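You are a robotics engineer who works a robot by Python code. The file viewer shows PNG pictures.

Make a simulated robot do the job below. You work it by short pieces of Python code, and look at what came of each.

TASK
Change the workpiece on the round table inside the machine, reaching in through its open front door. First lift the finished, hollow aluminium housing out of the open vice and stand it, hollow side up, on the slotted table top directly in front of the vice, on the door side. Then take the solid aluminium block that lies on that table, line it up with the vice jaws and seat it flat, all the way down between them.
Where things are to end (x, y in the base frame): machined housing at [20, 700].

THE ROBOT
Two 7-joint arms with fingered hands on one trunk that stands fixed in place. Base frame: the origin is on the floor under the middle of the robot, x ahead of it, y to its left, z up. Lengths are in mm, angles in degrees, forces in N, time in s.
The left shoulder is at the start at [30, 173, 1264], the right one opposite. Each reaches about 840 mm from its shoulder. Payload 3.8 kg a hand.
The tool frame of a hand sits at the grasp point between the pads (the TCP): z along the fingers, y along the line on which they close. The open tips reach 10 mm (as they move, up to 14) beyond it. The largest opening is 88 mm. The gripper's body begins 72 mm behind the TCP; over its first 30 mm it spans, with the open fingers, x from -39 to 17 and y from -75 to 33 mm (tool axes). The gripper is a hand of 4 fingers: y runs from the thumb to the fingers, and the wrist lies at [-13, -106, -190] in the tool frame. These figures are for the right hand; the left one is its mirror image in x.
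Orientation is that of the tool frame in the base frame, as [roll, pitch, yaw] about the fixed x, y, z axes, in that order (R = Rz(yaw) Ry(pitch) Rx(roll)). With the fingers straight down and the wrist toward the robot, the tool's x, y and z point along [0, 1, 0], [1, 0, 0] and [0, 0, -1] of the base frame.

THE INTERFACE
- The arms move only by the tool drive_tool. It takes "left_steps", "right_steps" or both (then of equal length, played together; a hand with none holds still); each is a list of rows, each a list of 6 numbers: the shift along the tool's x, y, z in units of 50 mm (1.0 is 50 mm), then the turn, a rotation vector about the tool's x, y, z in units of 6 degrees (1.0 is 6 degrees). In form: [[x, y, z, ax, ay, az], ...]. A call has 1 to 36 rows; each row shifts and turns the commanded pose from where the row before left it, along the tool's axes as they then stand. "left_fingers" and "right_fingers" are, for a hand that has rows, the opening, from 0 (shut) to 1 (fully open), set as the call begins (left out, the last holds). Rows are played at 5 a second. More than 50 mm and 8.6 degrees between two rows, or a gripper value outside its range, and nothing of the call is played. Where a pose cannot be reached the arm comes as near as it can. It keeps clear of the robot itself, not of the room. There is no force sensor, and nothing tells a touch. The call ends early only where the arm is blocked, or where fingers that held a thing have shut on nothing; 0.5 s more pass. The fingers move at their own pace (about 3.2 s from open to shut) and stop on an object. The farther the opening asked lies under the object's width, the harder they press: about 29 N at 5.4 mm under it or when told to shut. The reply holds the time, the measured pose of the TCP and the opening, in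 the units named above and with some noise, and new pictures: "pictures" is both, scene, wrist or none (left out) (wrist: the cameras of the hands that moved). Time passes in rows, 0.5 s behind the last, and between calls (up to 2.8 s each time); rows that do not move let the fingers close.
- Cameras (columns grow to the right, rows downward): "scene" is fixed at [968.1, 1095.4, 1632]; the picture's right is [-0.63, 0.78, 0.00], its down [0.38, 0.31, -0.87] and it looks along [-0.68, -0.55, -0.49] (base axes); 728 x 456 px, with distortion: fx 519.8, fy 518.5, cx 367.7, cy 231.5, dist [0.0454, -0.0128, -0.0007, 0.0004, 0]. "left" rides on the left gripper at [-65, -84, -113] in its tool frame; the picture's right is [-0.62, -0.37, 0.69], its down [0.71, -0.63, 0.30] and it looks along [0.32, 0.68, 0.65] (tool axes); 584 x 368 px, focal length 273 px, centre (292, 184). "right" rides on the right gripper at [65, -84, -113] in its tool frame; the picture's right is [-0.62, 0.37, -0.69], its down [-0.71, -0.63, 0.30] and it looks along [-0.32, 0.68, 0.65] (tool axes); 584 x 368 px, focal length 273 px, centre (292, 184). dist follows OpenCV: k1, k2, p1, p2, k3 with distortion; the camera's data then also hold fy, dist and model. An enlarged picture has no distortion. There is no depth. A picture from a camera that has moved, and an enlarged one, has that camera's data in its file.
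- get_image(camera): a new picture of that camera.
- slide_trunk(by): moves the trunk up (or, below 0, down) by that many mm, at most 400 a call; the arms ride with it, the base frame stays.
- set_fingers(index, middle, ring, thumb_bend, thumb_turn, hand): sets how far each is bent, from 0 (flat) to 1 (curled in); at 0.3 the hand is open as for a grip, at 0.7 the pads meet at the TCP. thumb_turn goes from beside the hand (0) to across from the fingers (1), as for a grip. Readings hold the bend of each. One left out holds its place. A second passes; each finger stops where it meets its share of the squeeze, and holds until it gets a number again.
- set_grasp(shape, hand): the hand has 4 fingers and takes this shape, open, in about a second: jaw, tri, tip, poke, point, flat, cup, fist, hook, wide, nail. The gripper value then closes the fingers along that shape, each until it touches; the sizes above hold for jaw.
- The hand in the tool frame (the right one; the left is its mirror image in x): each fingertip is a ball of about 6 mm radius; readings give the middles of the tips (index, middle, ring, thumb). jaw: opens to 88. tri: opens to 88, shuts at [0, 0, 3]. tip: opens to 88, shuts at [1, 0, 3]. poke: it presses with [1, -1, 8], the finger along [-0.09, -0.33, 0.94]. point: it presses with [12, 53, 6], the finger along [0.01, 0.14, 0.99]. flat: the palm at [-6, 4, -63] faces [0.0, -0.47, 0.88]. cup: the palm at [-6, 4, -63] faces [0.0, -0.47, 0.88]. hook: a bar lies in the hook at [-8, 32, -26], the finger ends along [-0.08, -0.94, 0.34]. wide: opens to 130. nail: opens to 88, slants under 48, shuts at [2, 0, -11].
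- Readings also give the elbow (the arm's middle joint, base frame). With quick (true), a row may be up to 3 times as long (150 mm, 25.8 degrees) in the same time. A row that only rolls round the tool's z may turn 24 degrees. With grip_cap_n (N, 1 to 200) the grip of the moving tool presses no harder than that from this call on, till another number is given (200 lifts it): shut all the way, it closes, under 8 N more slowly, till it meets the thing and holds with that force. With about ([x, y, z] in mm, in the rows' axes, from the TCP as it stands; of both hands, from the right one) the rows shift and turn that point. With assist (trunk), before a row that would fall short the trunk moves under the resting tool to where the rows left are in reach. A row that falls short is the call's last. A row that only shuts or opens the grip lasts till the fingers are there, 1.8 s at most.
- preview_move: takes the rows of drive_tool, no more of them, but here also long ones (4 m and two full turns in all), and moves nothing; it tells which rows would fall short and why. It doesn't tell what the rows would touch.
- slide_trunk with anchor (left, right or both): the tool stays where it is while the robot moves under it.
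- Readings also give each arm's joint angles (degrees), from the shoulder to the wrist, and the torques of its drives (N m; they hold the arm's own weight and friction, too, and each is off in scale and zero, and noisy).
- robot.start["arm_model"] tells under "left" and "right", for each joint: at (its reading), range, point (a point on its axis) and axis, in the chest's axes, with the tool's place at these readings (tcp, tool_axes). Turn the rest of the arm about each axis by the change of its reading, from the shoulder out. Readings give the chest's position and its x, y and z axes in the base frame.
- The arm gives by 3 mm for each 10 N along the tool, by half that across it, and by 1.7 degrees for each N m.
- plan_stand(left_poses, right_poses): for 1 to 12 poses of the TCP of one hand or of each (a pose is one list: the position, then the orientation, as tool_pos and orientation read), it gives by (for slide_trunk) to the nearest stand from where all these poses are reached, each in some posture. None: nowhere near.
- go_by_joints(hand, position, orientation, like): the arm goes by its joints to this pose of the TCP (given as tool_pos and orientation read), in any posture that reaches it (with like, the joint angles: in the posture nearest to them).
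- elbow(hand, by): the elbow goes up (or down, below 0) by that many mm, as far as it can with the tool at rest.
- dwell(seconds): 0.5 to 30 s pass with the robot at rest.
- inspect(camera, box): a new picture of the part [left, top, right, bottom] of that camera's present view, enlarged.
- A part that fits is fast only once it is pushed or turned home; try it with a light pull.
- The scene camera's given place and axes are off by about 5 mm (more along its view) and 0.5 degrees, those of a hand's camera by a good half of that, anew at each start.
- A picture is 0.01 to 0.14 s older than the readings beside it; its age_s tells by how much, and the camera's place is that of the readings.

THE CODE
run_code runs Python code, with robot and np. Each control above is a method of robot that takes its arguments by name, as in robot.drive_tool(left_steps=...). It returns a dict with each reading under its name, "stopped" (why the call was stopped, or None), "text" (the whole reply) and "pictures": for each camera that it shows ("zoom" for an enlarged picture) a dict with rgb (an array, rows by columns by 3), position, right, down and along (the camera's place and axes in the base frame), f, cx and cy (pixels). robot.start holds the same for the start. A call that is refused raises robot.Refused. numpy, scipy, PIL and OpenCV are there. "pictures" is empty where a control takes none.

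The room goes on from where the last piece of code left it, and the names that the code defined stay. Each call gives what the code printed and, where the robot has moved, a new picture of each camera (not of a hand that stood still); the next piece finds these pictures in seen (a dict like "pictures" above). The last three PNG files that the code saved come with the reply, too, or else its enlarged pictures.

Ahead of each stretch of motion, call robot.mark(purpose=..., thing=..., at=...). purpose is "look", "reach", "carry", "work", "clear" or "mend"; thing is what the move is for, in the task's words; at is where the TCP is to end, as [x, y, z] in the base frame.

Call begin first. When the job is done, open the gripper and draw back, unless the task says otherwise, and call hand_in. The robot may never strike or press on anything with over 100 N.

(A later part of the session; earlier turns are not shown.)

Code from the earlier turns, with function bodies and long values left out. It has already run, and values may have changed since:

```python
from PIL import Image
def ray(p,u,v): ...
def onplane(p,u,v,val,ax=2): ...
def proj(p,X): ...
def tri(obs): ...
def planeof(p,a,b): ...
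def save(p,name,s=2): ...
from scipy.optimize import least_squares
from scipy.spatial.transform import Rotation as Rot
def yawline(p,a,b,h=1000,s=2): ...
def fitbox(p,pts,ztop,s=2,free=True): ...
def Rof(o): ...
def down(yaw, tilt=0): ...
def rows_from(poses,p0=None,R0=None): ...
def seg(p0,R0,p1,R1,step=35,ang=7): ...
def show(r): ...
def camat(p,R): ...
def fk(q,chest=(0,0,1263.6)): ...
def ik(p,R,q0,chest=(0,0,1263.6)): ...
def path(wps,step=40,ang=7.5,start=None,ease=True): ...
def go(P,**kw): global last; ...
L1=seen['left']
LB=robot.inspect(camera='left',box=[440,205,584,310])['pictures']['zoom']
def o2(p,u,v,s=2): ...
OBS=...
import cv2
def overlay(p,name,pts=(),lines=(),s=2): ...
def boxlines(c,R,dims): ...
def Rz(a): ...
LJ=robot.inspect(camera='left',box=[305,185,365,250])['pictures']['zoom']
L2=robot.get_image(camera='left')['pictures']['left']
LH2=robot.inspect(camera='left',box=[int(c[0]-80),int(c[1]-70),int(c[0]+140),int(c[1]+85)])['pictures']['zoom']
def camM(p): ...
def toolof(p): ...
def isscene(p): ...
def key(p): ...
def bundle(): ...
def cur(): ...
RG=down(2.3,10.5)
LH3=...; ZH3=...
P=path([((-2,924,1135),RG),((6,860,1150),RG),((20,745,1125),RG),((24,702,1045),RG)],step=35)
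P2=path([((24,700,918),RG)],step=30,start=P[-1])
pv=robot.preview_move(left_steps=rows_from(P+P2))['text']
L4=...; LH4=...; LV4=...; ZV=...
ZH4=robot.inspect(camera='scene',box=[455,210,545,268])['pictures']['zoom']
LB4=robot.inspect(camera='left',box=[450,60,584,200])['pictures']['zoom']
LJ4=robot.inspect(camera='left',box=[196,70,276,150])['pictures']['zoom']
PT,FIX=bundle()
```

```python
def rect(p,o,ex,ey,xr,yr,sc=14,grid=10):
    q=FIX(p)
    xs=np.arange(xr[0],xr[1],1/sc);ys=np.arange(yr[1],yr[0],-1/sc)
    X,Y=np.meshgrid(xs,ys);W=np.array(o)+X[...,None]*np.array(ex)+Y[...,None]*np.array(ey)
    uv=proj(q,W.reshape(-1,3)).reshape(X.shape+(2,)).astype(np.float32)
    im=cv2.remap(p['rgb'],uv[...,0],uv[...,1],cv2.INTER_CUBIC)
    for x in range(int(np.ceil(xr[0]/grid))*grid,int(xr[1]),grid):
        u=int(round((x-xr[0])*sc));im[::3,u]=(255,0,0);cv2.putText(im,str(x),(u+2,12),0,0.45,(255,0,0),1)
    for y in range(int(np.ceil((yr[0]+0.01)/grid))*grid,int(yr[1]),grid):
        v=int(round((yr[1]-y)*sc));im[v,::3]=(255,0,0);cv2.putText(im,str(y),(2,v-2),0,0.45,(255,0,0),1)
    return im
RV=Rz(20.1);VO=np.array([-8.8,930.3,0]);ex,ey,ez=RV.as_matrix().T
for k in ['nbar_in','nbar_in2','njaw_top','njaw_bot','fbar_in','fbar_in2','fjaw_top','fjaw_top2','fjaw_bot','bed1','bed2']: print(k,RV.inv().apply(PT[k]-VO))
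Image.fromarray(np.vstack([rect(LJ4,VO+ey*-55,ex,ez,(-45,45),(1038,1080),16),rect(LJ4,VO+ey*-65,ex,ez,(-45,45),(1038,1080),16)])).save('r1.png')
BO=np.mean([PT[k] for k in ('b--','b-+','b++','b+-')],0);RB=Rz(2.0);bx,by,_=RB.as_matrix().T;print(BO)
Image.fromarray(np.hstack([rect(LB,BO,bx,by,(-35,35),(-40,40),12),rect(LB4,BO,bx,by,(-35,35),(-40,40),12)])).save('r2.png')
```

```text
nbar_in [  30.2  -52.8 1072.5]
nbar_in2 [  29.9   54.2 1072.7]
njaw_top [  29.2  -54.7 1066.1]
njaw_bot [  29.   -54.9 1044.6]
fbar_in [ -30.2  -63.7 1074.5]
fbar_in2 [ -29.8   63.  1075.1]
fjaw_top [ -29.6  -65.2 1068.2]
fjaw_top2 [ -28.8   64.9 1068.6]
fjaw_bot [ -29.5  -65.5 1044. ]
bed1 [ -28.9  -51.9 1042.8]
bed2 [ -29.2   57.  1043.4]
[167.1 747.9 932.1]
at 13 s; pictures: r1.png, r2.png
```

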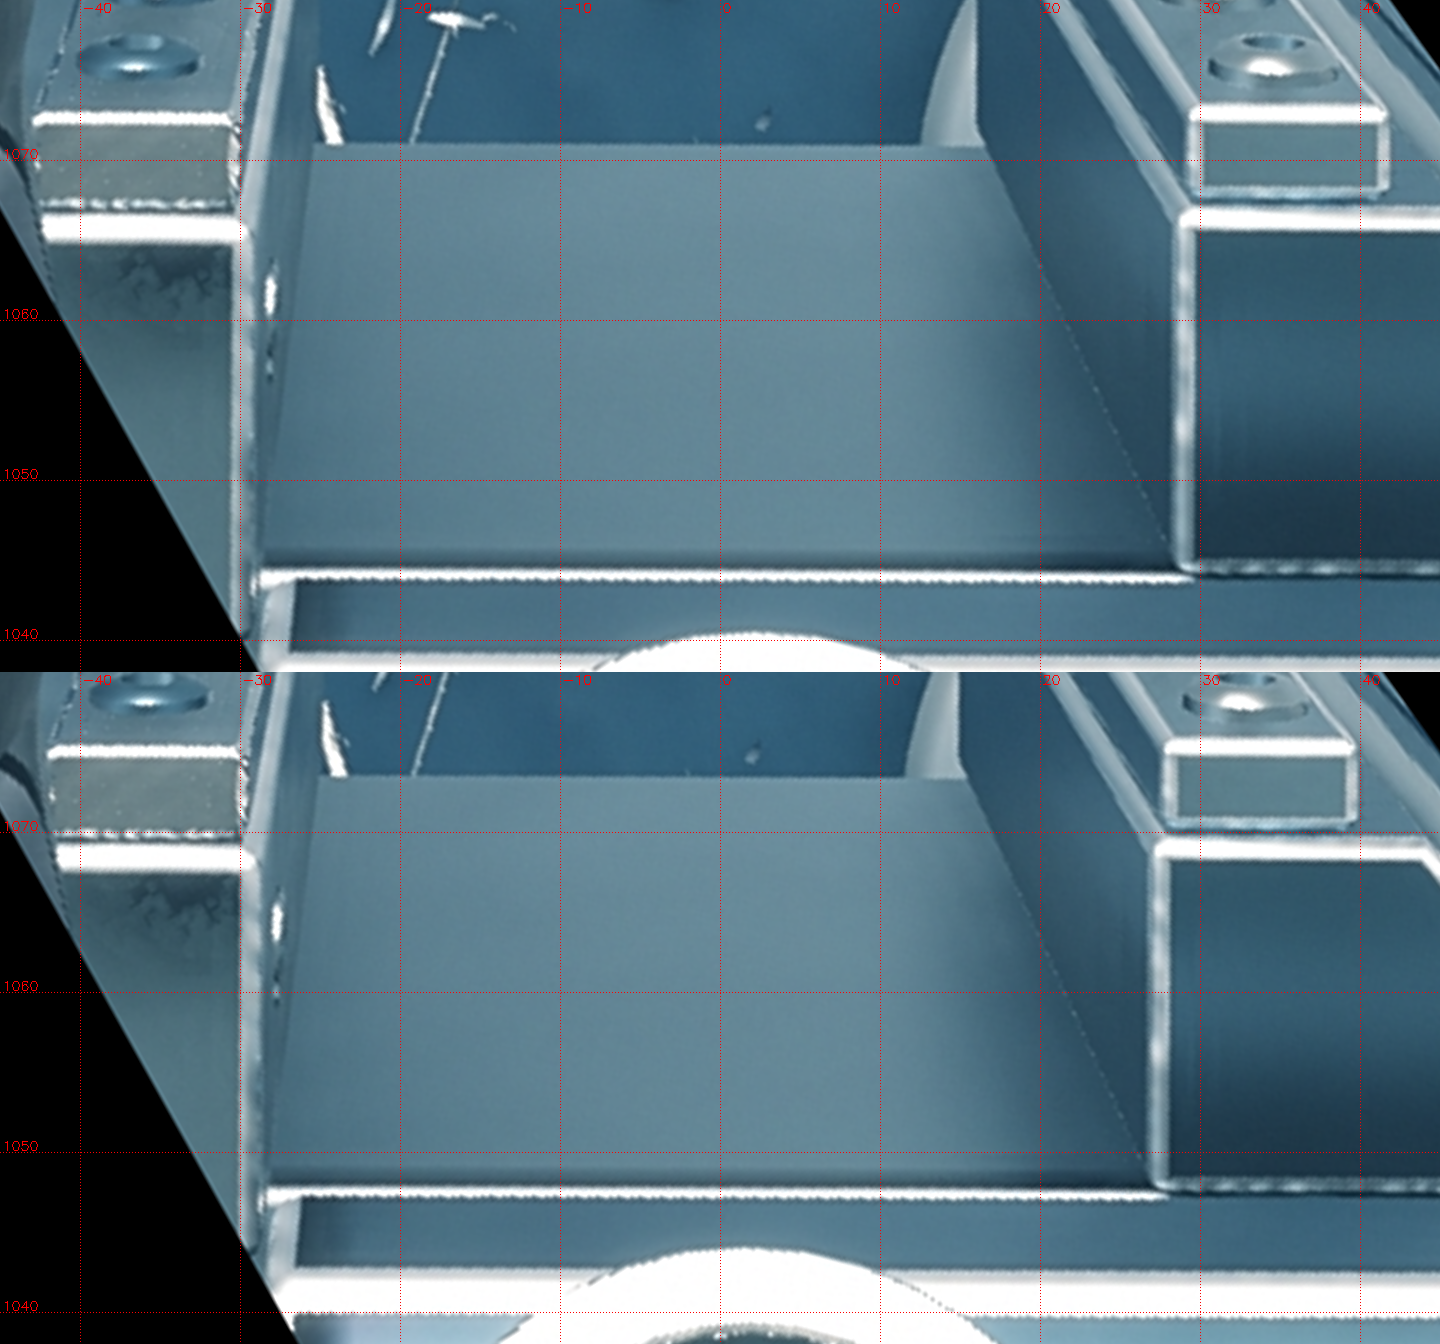

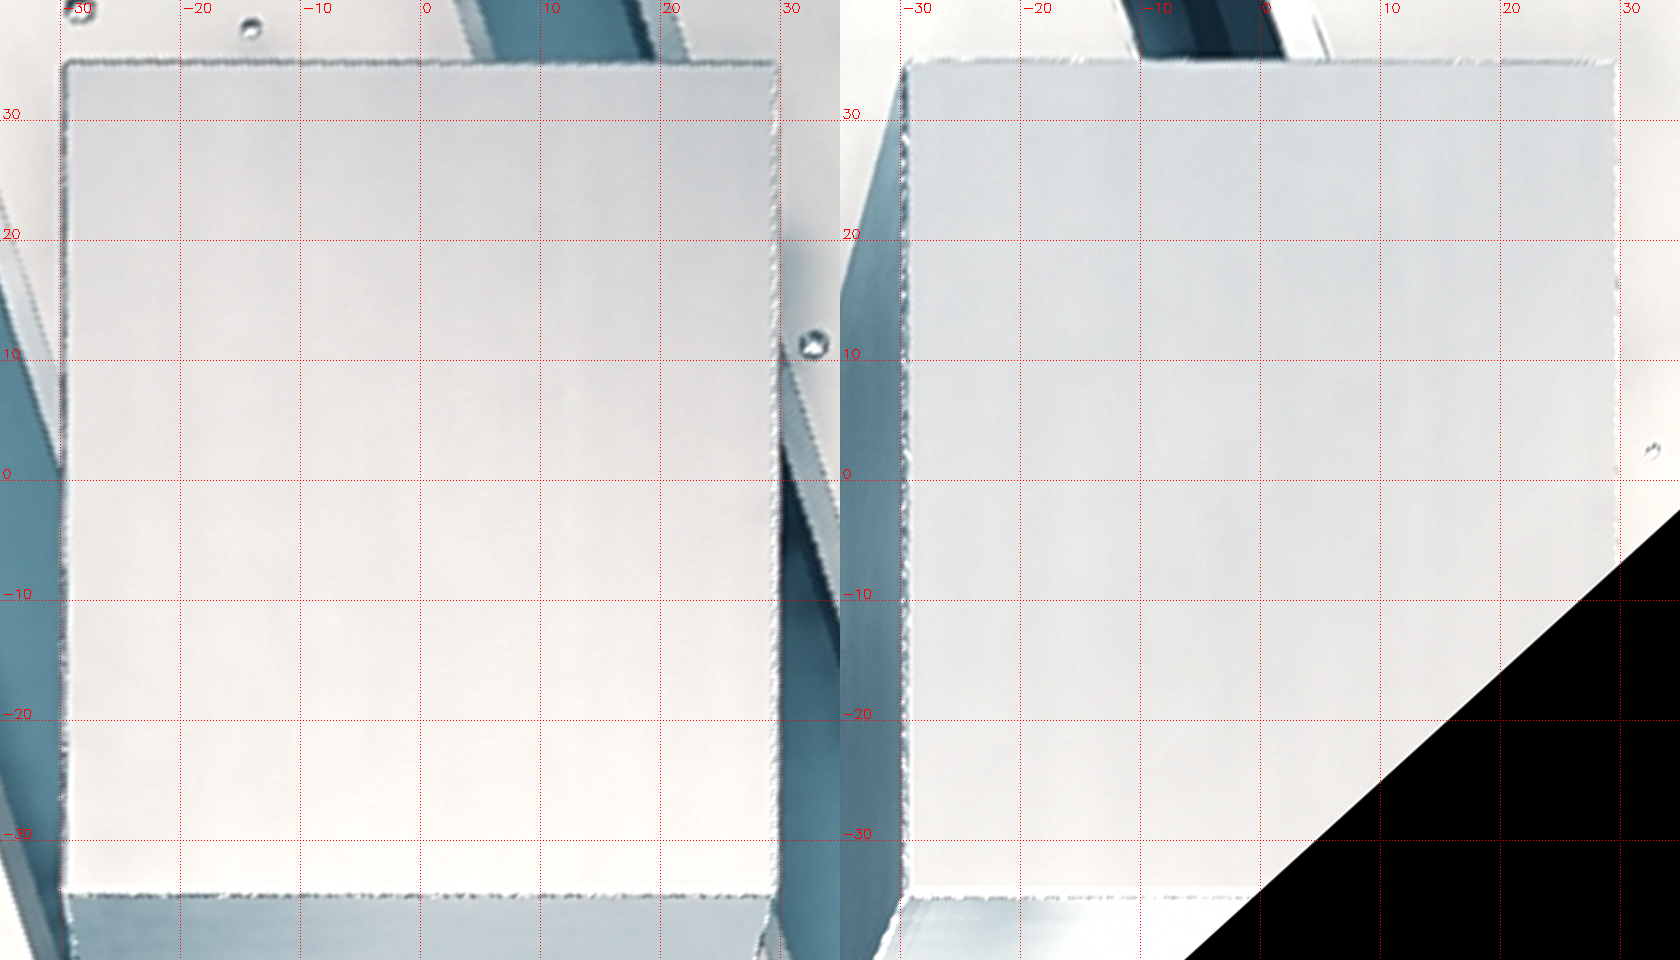

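```python
ZW=robot.inspect(camera='scene',box=[430,235,728,456])['pictures']['zoom']
Image.fromarray(np.hstack([rect(ZW,VO+[0,0,896.7],ex,ey,(-280,340),(-350,350),1.4,50),rect(L1,VO+[0,0,896.7],ex,ey,(-280,340),(-350,350),1.4,50)])).save('r1.png')
Image.fromarray(rect(L2,VO+[0,0,896.7],ex,ey,(-280,340),(-350,350),1.4,50)).save('r2.png')
ZV2=robot.inspect(camera='scene',box=[545,240,685,335])['pictures']['zoom'];save(ZV2,'zv2.png')
def fitpose(obs,c0,R0):
    qs=[(FIX(o[0]),np.array(o[1:3]),np.array(m,float)) for m,o in obs]
    def f(x):
        R=Rot.from_rotvec(x[3:],degrees=True)*R0
        return np.concatenate([(proj(q,x[:3]+R.apply(m))-uv)*((x[:3]-q['position'])@q['along'])/q['f'] for q,uv,m in qs])
    r=least_squares(f,np.r_[c0,0,0,0]);return r.x[:3],Rot.from_rotvec(r.x[3:],degrees=True)*R0,r.fun
hc,hR,e=fitpose([((31,26,17.5),o2(ZH4,815,562)),((31,26,17.5),o2(LH4,493,91)),((31,-26,17.5),o2(ZH4,466,458)),((31,-26,17.5),o2(LH4,618,314)),((-31,-26,17.5),o2(ZH4,651,274)),((34.8,-29.8,-17.3),o2(ZH4,412,677)),((34.8,-29.8,-17.3),o2(LH4,816,408)),((34.8,29.8,-17.3),o2(ZH4,806,799)),((-34.8,-29.8,17.3),o2(LH4,295,652))],[20,703,1042],Rz(2))
print(hc,hR.as_euler('xyz',degrees=True),e)
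```

```text
[  20.   703.2 1043.1] [1.1 1.6 2.4] [ 0.2  0.2  0.1 -0.3 -0.1  0.1  0.2  0.2  0.2  0.2 -0.1 -0.5  0.2 -0.2
  0.3 -0.1 -0.2  0.3]
at 13 s; pictures: r1.png, r2.png, zv2.png
```

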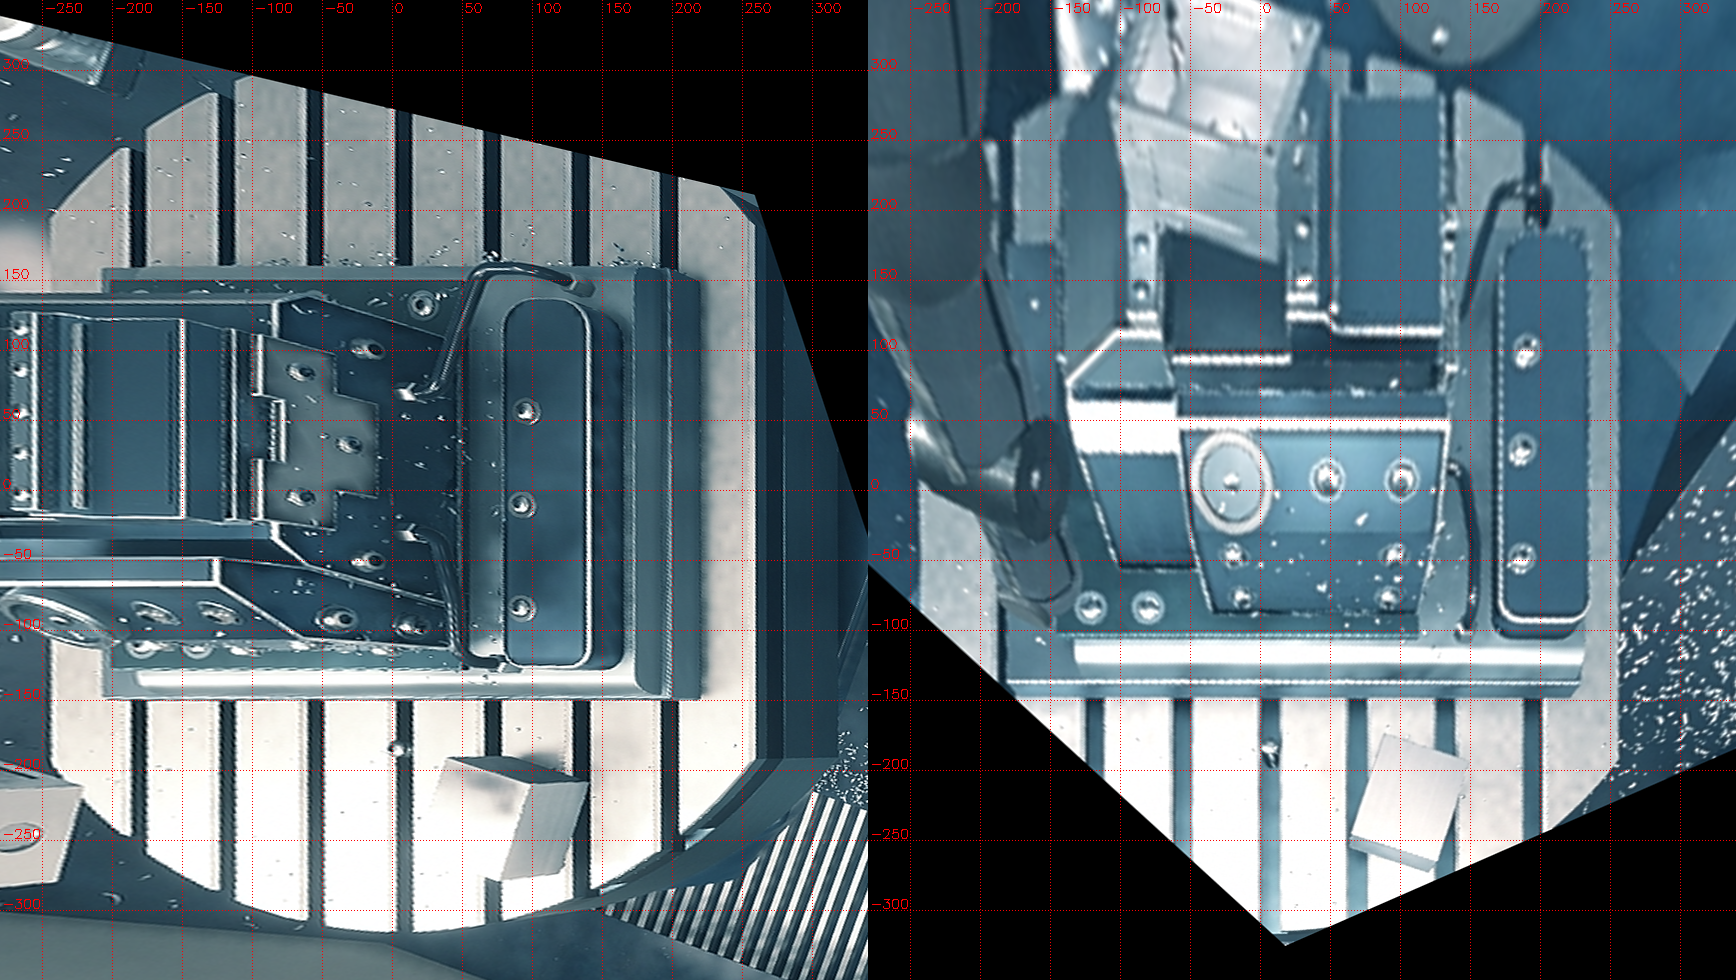

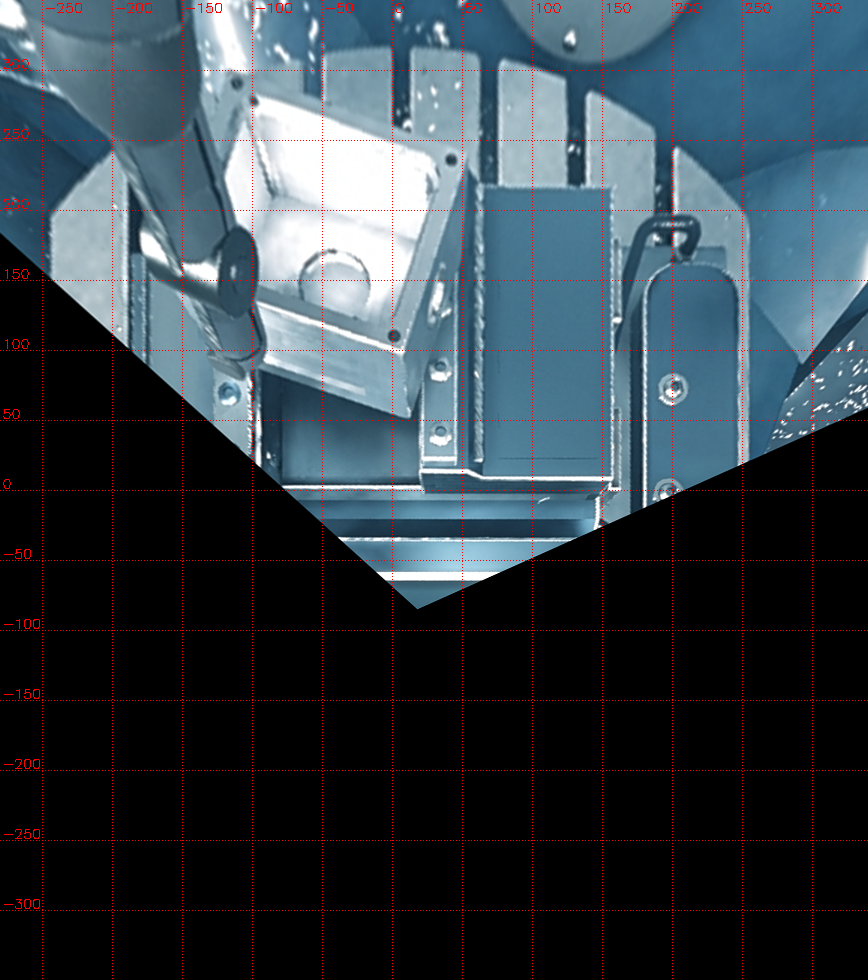

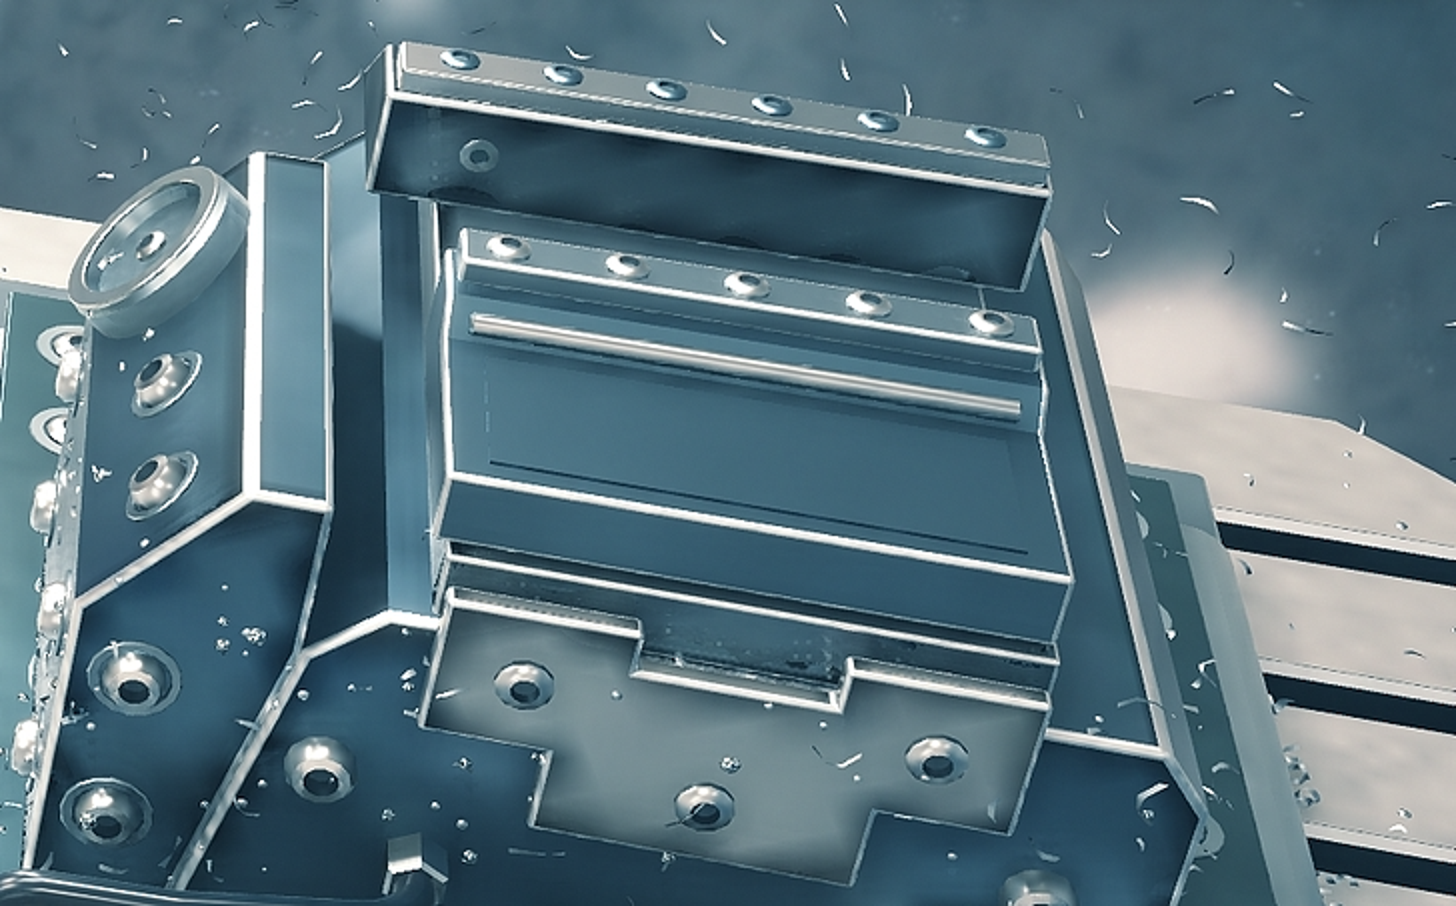

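```python
tp,tR=toolof(L4)
h_in=(tR.inv().apply(hc-tp),tR.inv()*hR)
def tool_for(c,R,inh):
    Rt=R*inh[1].inv();return np.array(c,float)-Rt.apply(inh[0]),Rt
w1=tool_for((20,700,924),Rz(2.4),h_in);w2=tool_for((20,700,913.8),Rz(2.4),h_in)
print(w2[0],w2[1].as_euler('xyz',degrees=True))
P=path([w1],step=35);P+=seg(*w1,*w2,step=4)
robot.mark(purpose='carry',thing='machined housing',at=[float(a) for a in w2[0]])
go(P)
L5=robot.get_image(camera='left')['pictures']['left'];print(toolof(L5)[0])
ZH5=robot.inspect(camera='scene',box=[445,255,545,320])['pictures']['zoom'];save(ZH5,'zh5.png')
LH5=robot.inspect(camera='left',box=[220,140,440,340])['pictures']['zoom']; save(LH5,'lh5.png')
```

```text
[ 23.8 700.  917.4] [ 170.4    1.6 -177.6]
stopped None
clock 14.9
left_tool_pos [24.0, 699.3, 917.7]
left_orientation [170.6, 1.4, -177.5]
left_opening 53.3
left_bend [0.45, 0.45, 0.45, 0.47, 1.0]
left_fingertips [[-5.0, 33.2, 2.6], [9.2, 33.5, 3.5], [23.0, 33.8, 0.5], [0.2, -35.1, 2.2]]
left_joint angles [77.2, 45.7, -19.9, 106.5, -10.1, -38.1, 23.2]
left_joint torques [-0.75, -14.94, -1.64, -1.62, 0.23, -0.34, -0.01]
left_elbow [74.9, 475.3, 1368.5]
chest position [0.2, 0.1, 1263.4]
[ 24.1 699.6 917.8]
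at 15 s; pictures: scene, left, zh5.png, lh5.png
```

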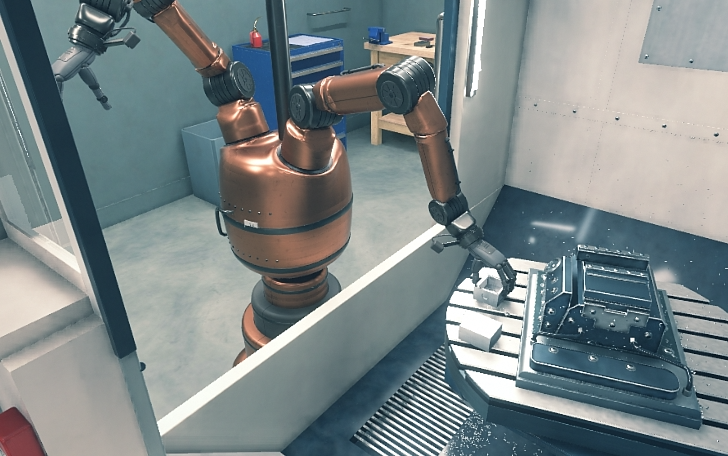

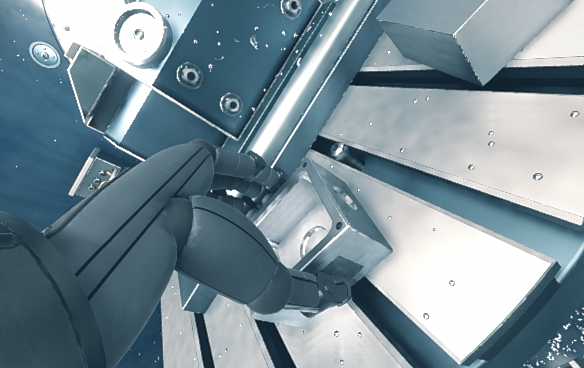

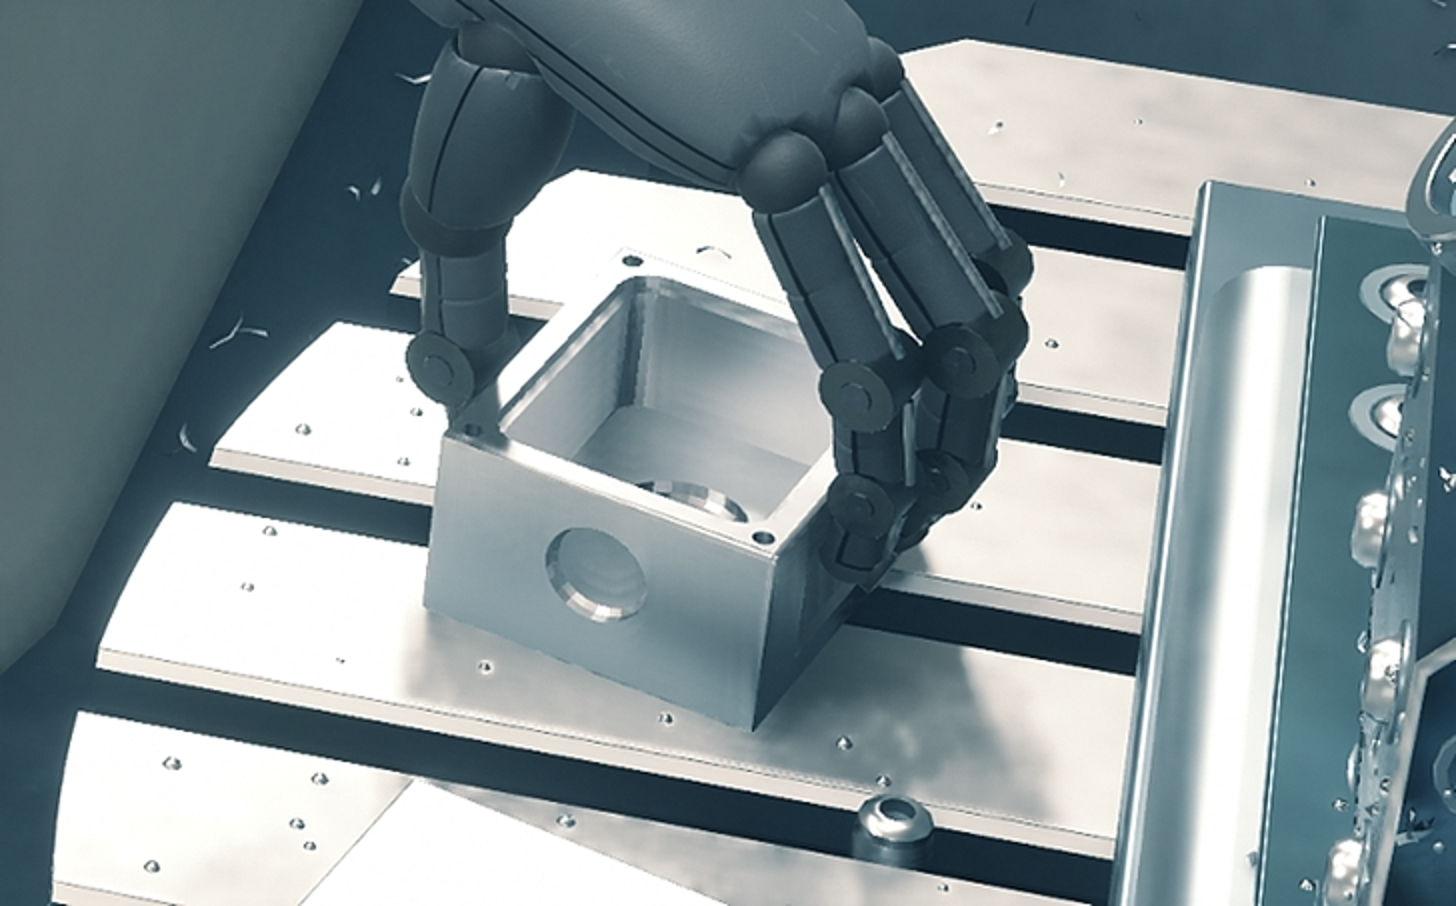

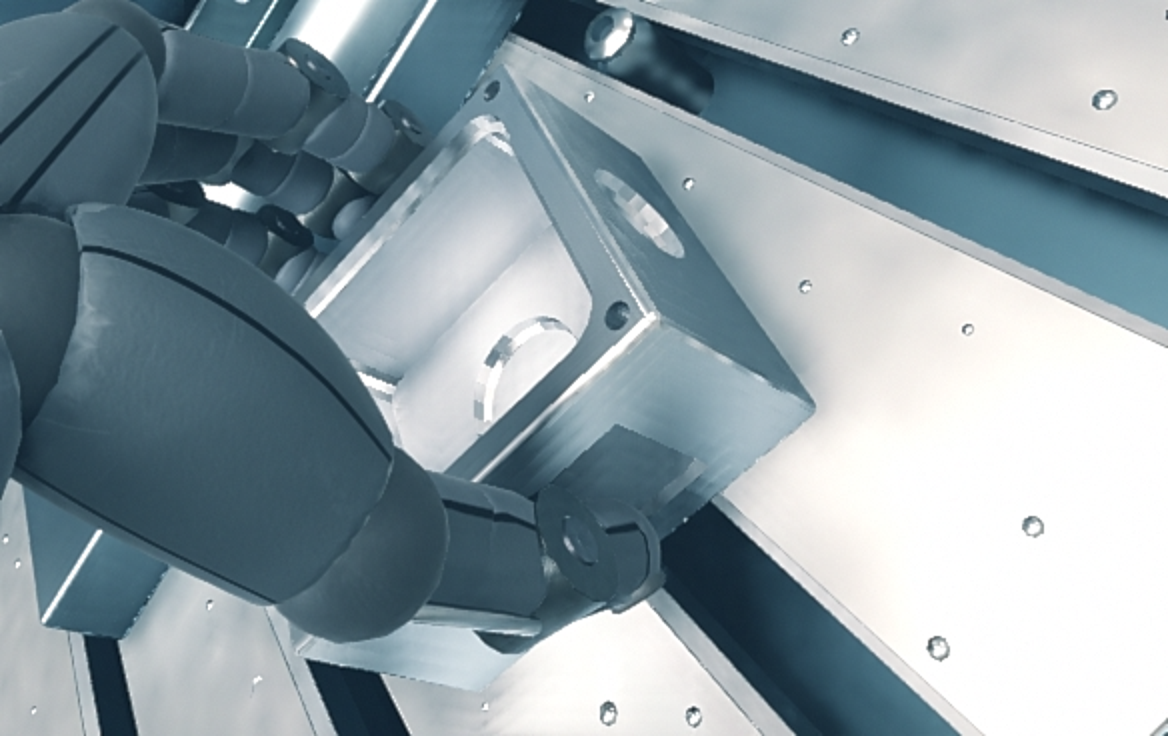

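```python
robot.mark(purpose='clear',thing='machined housing',at=[26,700,965])
last=robot.drive_tool(left_steps=[[0]*6],left_fingers=1);show(last)
ZH6=robot.inspect(camera='scene',box=[445,255,545,320])['pictures']['zoom'];save(ZH6,'zh6.png')
qv=np.array([99.6,58.5,24.9,26.4,-26.7,29.9,7.1])
BC=BO-[0,0,17.5]
for tilt in (10.5,12,13):
    Rt=down(2.0,tilt);pt=BC+RB.apply([4.5,0,3.5])
    b_in=(Rt.inv().apply(BC-pt),Rt.inv()*RB)
    for (xv,yv,z,roll) in [(2,0,1061,0),(2,-4,1061,0),(2,-4,1092,0),(5,-4,1090,8),(5,-10,1090,8),(-4,-10,1105,8)]:
        t=tool_for(VO+RV.apply([xv,yv,z]),RV*Rot.from_euler('y',roll,degrees=True),b_in)
        q2,e=ik(t[0],t[1],qv);print(tilt,(xv,yv,z,roll),t[0],q2,round(e,1))
print(ik(np.array([-2.9,930.2,1094]),Rof([169.6,.3,-177.6]),qv))
```

```text
stopped None
clock 16.1
left_tool_pos [23.6, 699.8, 915.9]
left_orientation [170.9, 1.5, -177.6]
left_opening 84.0
left_bend [0.31, 0.3, 0.3, 0.21, 0.98]
left_fingertips [[-5.2, 49.2, 2.4], [9.2, 49.9, 2.9], [23.4, 50.7, 0.4], [-0.5, -50.9, 0.9]]
left_joint angles [77.2, 45.9, -19.9, 106.2, -10.1, -37.8, 23.2]
left_joint torques [-0.45, -15.4, -1.47, -2.48, 0.22, -0.51, 0.03]
left_elbow [73.8, 480.5, 1367.2]
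chest position [0.1, -0.0, 1263.4]
10.5 (2, 0, 1061, 0) [  -2.7  932.5 1064.5] [ 90.8  66.7  10.   13.1 -36.1  37.8  36.2] 1.2
10.5 (2, -4, 1061, 0) [  -1.3  928.8 1064.5] [ 90.8  61.9   6.2  23.1 -35.9  33.4  40.7] 0.0
10.5 (2, -4, 1092, 0) [  -1.3  928.8 1095.5] [ 91.1  58.3   7.2  24.7 -35.5  35.3  39.3] 0.0
10.5 (5, -4, 1090, 8) [   1.9  930.  1092.8] [ 88.1  64.2   8.5  13.1 -42.7  43.8  36.5] 5.7
10.5 (5, -10, 1090, 8) [   4.   924.3 1092.8] [ 87.7  64.1   7.   13.1 -41.2  44.4  36.4] 1.0
10.5 (-4, -10, 1105, 8) [  -4.5  921.2 1107.8] [ 88.6  58.1   4.7  22.6 -40.3  41.2  38.6] 0.0
12 (2, 0, 1061, 0) [  -2.7  932.5 1064.5] [ 90.5  62.1   4.7  23.3 -36.5  31.7  42.3] 0.0
12 (2, -4, 1061, 0) [  -1.3  928.8 1064.5] [ 89.7  59.2   1.4  29.3 -35.9  28.8  45.1] 0.0
12 (2, -4, 1092, 0) [  -1.3  928.8 1095.5] [ 90.2  55.7   3.1  30.6 -35.7  30.9  43.3] 0.0
12 (5, -4, 1090, 8) [   1.9  930.  1092.8] [ 87.8  64.4   6.5  13.1 -42.1  42.7  37.5] 2.2
12 (5, -10, 1090, 8) [   4.   924.3 1092.8] [ 87.2  59.    1.9  24.2 -41.7  38.3  42.8] 0.0
12 (-4, -10, 1105, 8) [  -4.5  921.2 1107.8] [ 87.8  55.1   1.   29.5 -41.   36.6  43.1] 0.0
13 (2, 0, 1061, 0) [  -2.7  932.5 1064.5] [ 89.7  60.3   1.3  27.6 -36.4  28.6  45.4] 0.0
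13 (2, -4, 1061, 0) [  -1.3  928.8 1064.5] [ 88.8  58.   -1.8  32.3 -35.6  26.3  47.5] 0.0
13 (2, -4, 1092, 0) [  -1.3  928.8 1095.5] [ 89.4  54.5   0.3  33.5 -35.7  28.4  45.6] 0.0
13 (5, -4, 1090, 8) [   1.9  930.  1092.8] [ 87.5  63.5   4.6  15.5 -42.   40.9  39.4] 0.0
13 (5, -10, 1090, 8) [   4.   924.3 1092.8] [ 86.5  57.2  -0.9  28.5 -42.1  35.4  45.8] 0.0
13 (-4, -10, 1105, 8) [  -4.5  921.2 1107.8] [ 87.1  53.7  -1.4  32.8 -41.4  34.1  45.6] 0.0
(array([ 99.7,  58.2,  24.7,  27.3, -26.8,  29.3,   7.4]), np.float64(6.56815598817736e-05))
at 16 s; pictures: scene, left, zh6.png
```

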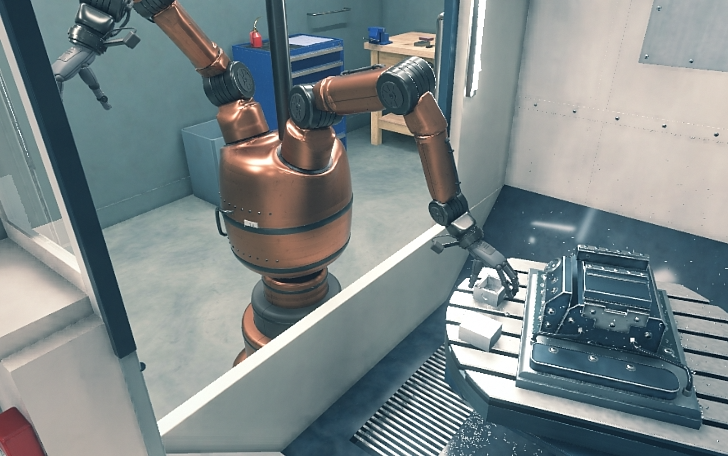

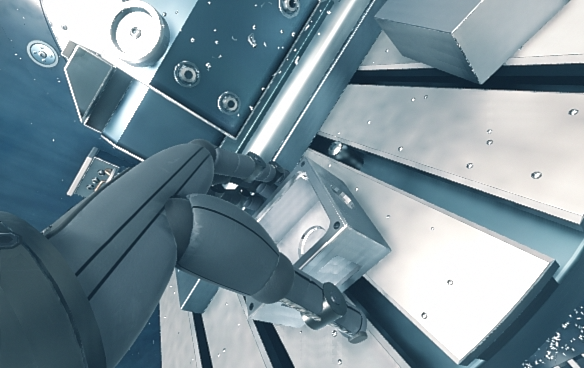

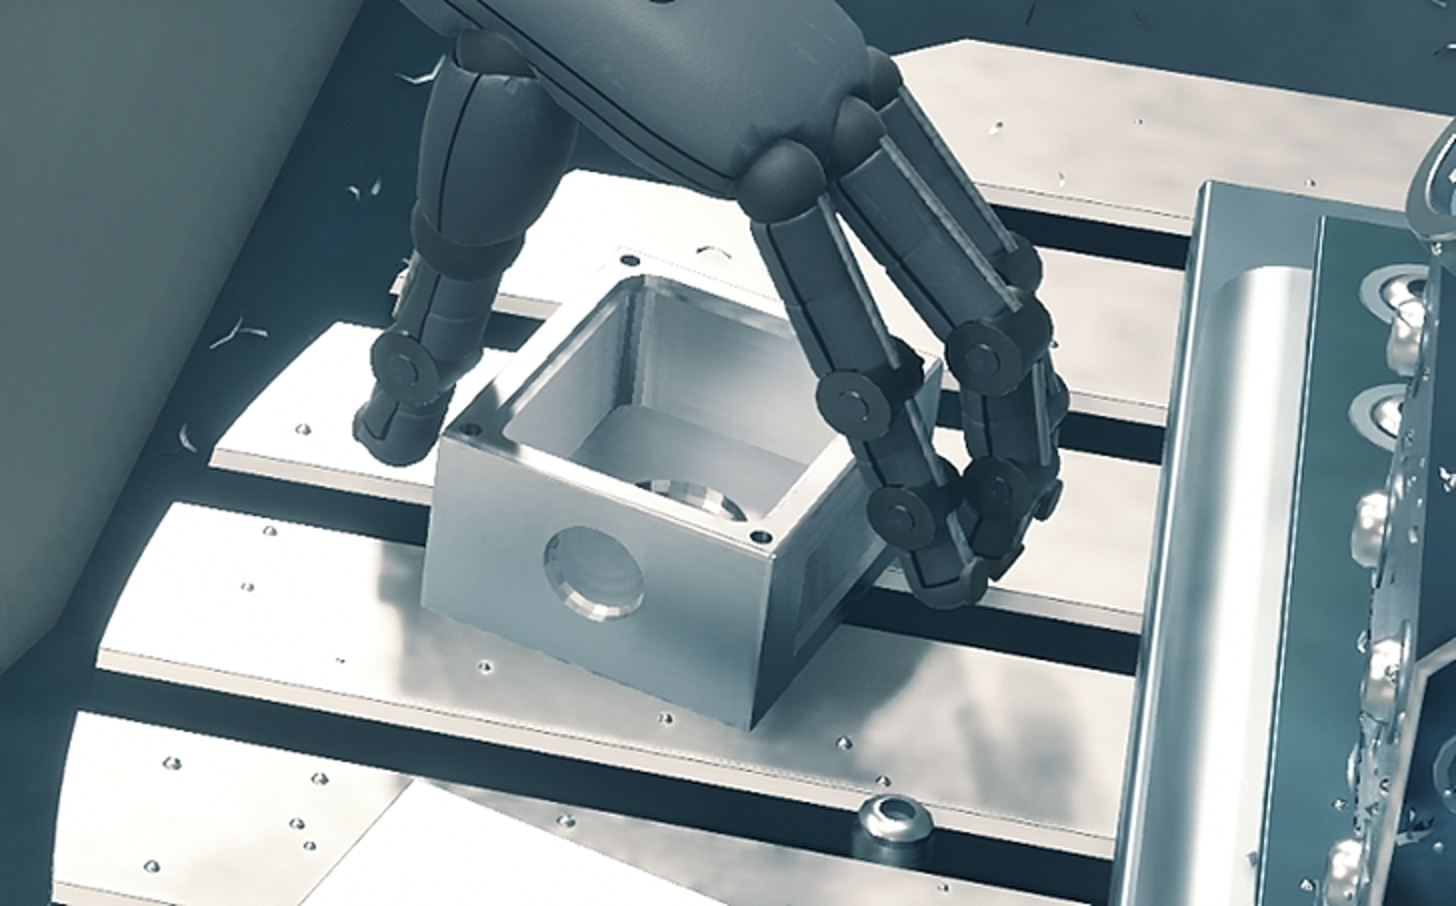

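```python
def Ry(a): return Rot.from_euler('y',a,degrees=True)
RGB=RB*Ry(-3)*down(0,12)
pg=BC+RB.apply([5,1.5,4.2]);print(pg)
p0,R0_=cur()
P=path([((25,701,952),R0_),((60,712,976),RGB),((140,740,978),RGB),(pg+[-1,0,40],RGB)],step=26,ease=False)
P=[(p0+[0,0,8],R0_)]+P+[(pg+[0,0,h],RGB) for h in (24,12,4,0)]
print(np.array([a for a,b in P]))
pv=robot.preview_move(left_steps=rows_from(P))['text'];print(len(P),pv)
if pv.startswith('every'):
    robot.mark(purpose='reach',thing='solid aluminium block',at=[float(a) for a in pg])
    go(P)
    L6=robot.get_image(camera='left')['pictures']['left'];print(toolof(L6)[0],toolof(L6)[1].as_euler('xyz',degrees=True))
    ZB6=robot.inspect(camera='scene',box=[435,290,535,357])['pictures']['zoom'];save(ZB6,'zb6.png')
    LH6=robot.inspect(camera='left',box=[220,140,440,350])['pictures']['zoom']; overlay(FIX(LH6),'lh6.png',[],boxlines(BC,RB,(60,70,35)))
```

```text
[172.  749.6 918.8]
[[ 24.1 700.9 925. ]
 [ 24.6 700.9 944. ]
 [ 32.1 703.2 963.2]
 [ 57.  711.  975.6]
 [ 79.8 718.8 976.9]
 [104.4 727.6 977.6]
 [128.6 736.2 978. ]
 [150.7 743.4 974.9]
 [171.  749.6 958.8]
 [172.  749.6 942.8]
 [172.  749.6 930.8]
 [172.  749.6 922.8]
 [172.  749.6 918.8]]
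13 every row is in reach
left fingertips at the last pose, as now bent (base frame): [[175.0, 796.0, 927.0], [161.0, 797.0, 925.0], [147.0, 797.0, 928.0], [174.0, 698.0, 906.0]]
stopped None
clock 19.0
left_tool_pos [171.0, 748.0, 917.5]
left_orientation [167.9, 3.2, -178.1]
left_opening 81.6
left_bend [0.31, 0.3, 0.3, 0.34, 0.97]
left_fingertips [[-5.2, 49.2, 2.4], [9.2, 49.9, 2.9], [23.4, 50.7, 0.4], [-0.5, -50.9, 0.9]]
left_joint angles [57.9, 52.3, -25.4, 91.5, 14.1, -26.9, 15.4]
left_joint torques [-1.78, -16.37, -1.68, -3.52, 0.19, -0.61, 0.06]
left_elbow [163.3, 458.6, 1343.7]
chest position [0.1, 0.1, 1263.4]
[171.5 747.1 918.2] [ 167.8    3.1 -178.1]
at 19 s; pictures: scene, left, zb6.png, lh6.png
```

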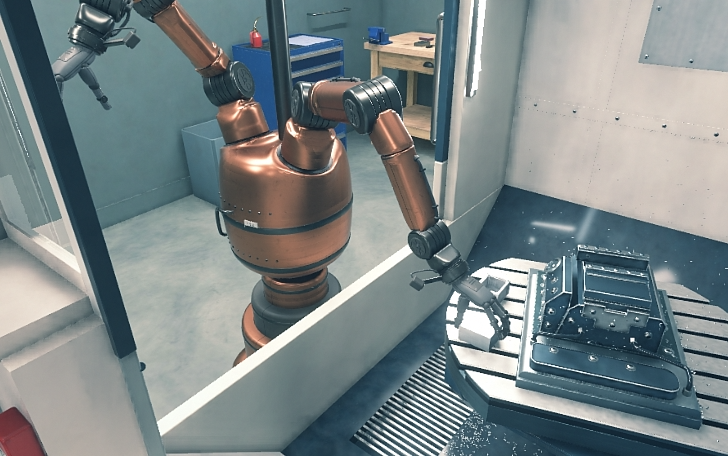

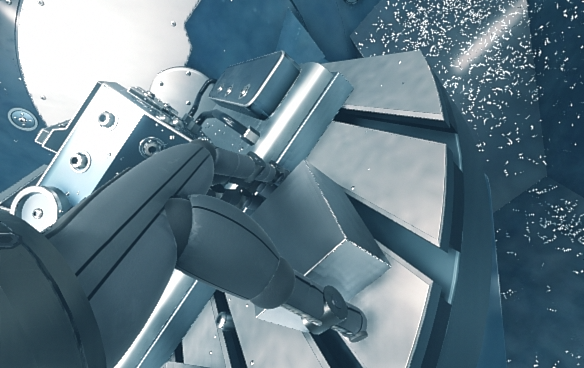

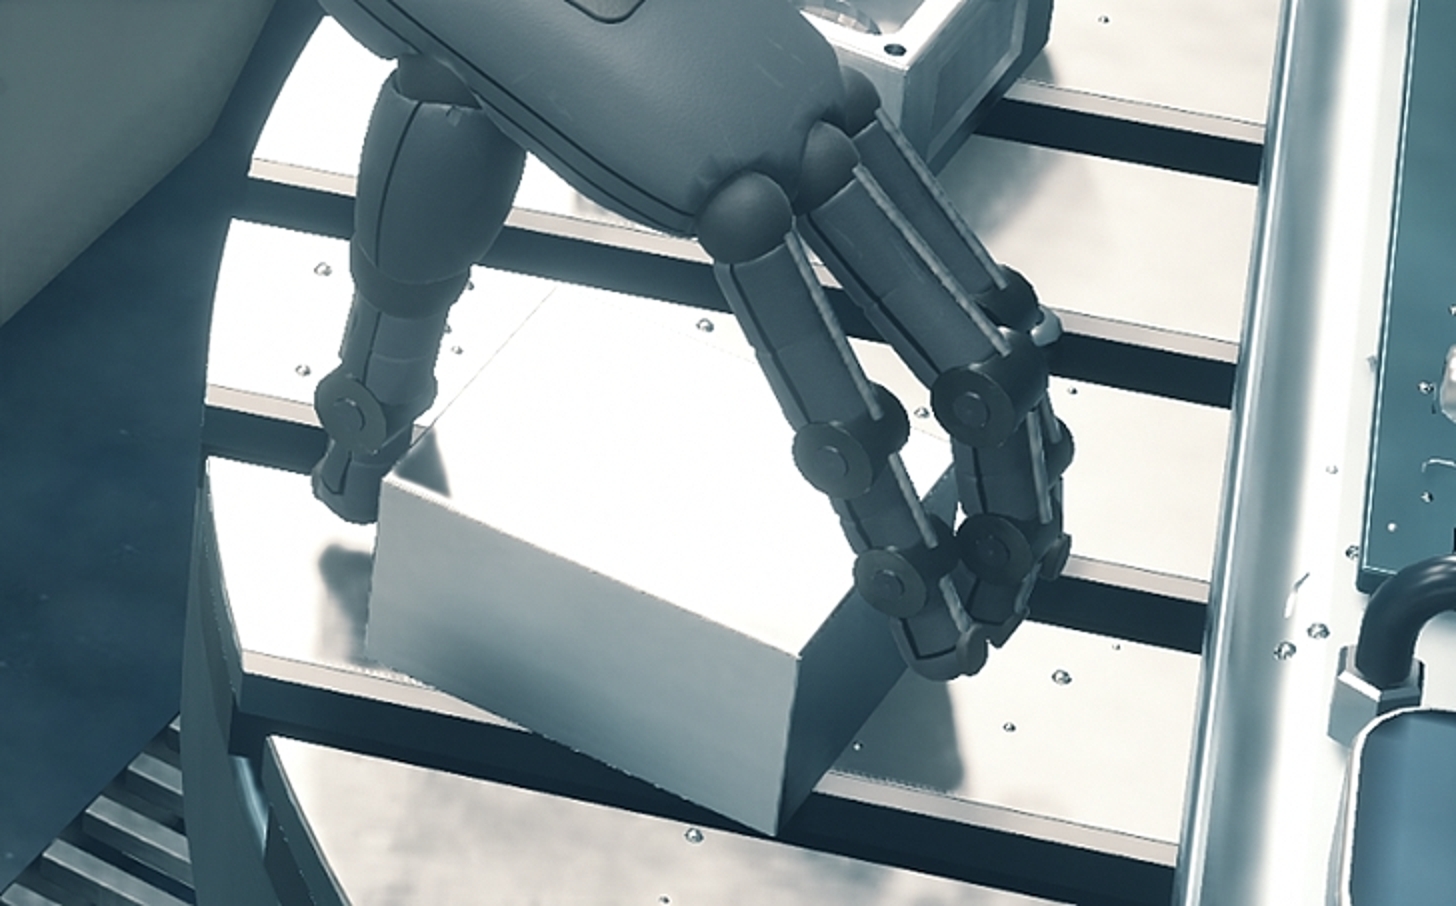

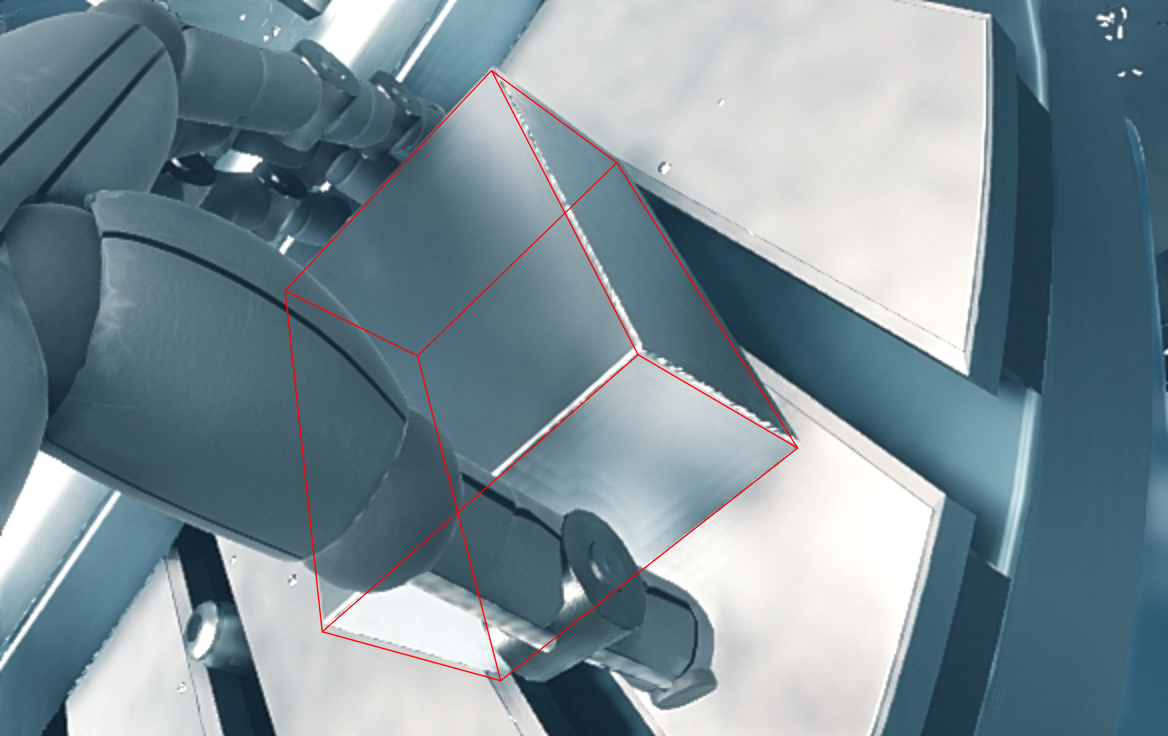

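```python
last=robot.drive_tool(left_steps=[[0]*6],left_fingers=0,grip_cap_n=28);show(last)
L7=robot.get_image(camera='left')['pictures']['left'];print(toolof(L7)[0],toolof(L7)[1].as_euler('xyz',degrees=True))
ZB7=robot.inspect(camera='scene',box=[435,290,535,357])['pictures']['zoom'];save(ZB7,'zb6.png')
LH7=robot.inspect(camera='left',box=[220,140,440,350])['pictures']['zoom']; overlay(FIX(LH7),'lh6.png',[],boxlines(BC,RB,(60,70,35)))
```

```text
stopped None
clock 23.6
left_tool_pos [171.4, 748.6, 918.7]
left_orientation [168.2, 3.2, -178.1]
left_opening 63.6
left_bend [0.4, 0.4, 0.4, 0.47, 0.99]
left_fingertips [[-4.9, 39.6, 2.9], [8.9, 38.4, 2.3], [23.2, 39.3, -0.3], [0.0, -38.6, 1.2]]
left_joint angles [57.9, 52.2, -25.4, 91.4, 14.0, -26.3, 15.4]
left_joint torques [-2.94, -15.66, -1.1, -4.09, 0.12, -0.72, 0.07]
left_elbow [161.7, 460.0, 1344.7]
chest position [0.0, -0.2, 1263.4]
[171.9 747.1 919.2] [ 168.2    3.2 -178.1]
at 24 s; pictures: scene, left, zb6.png, lh6.png
```

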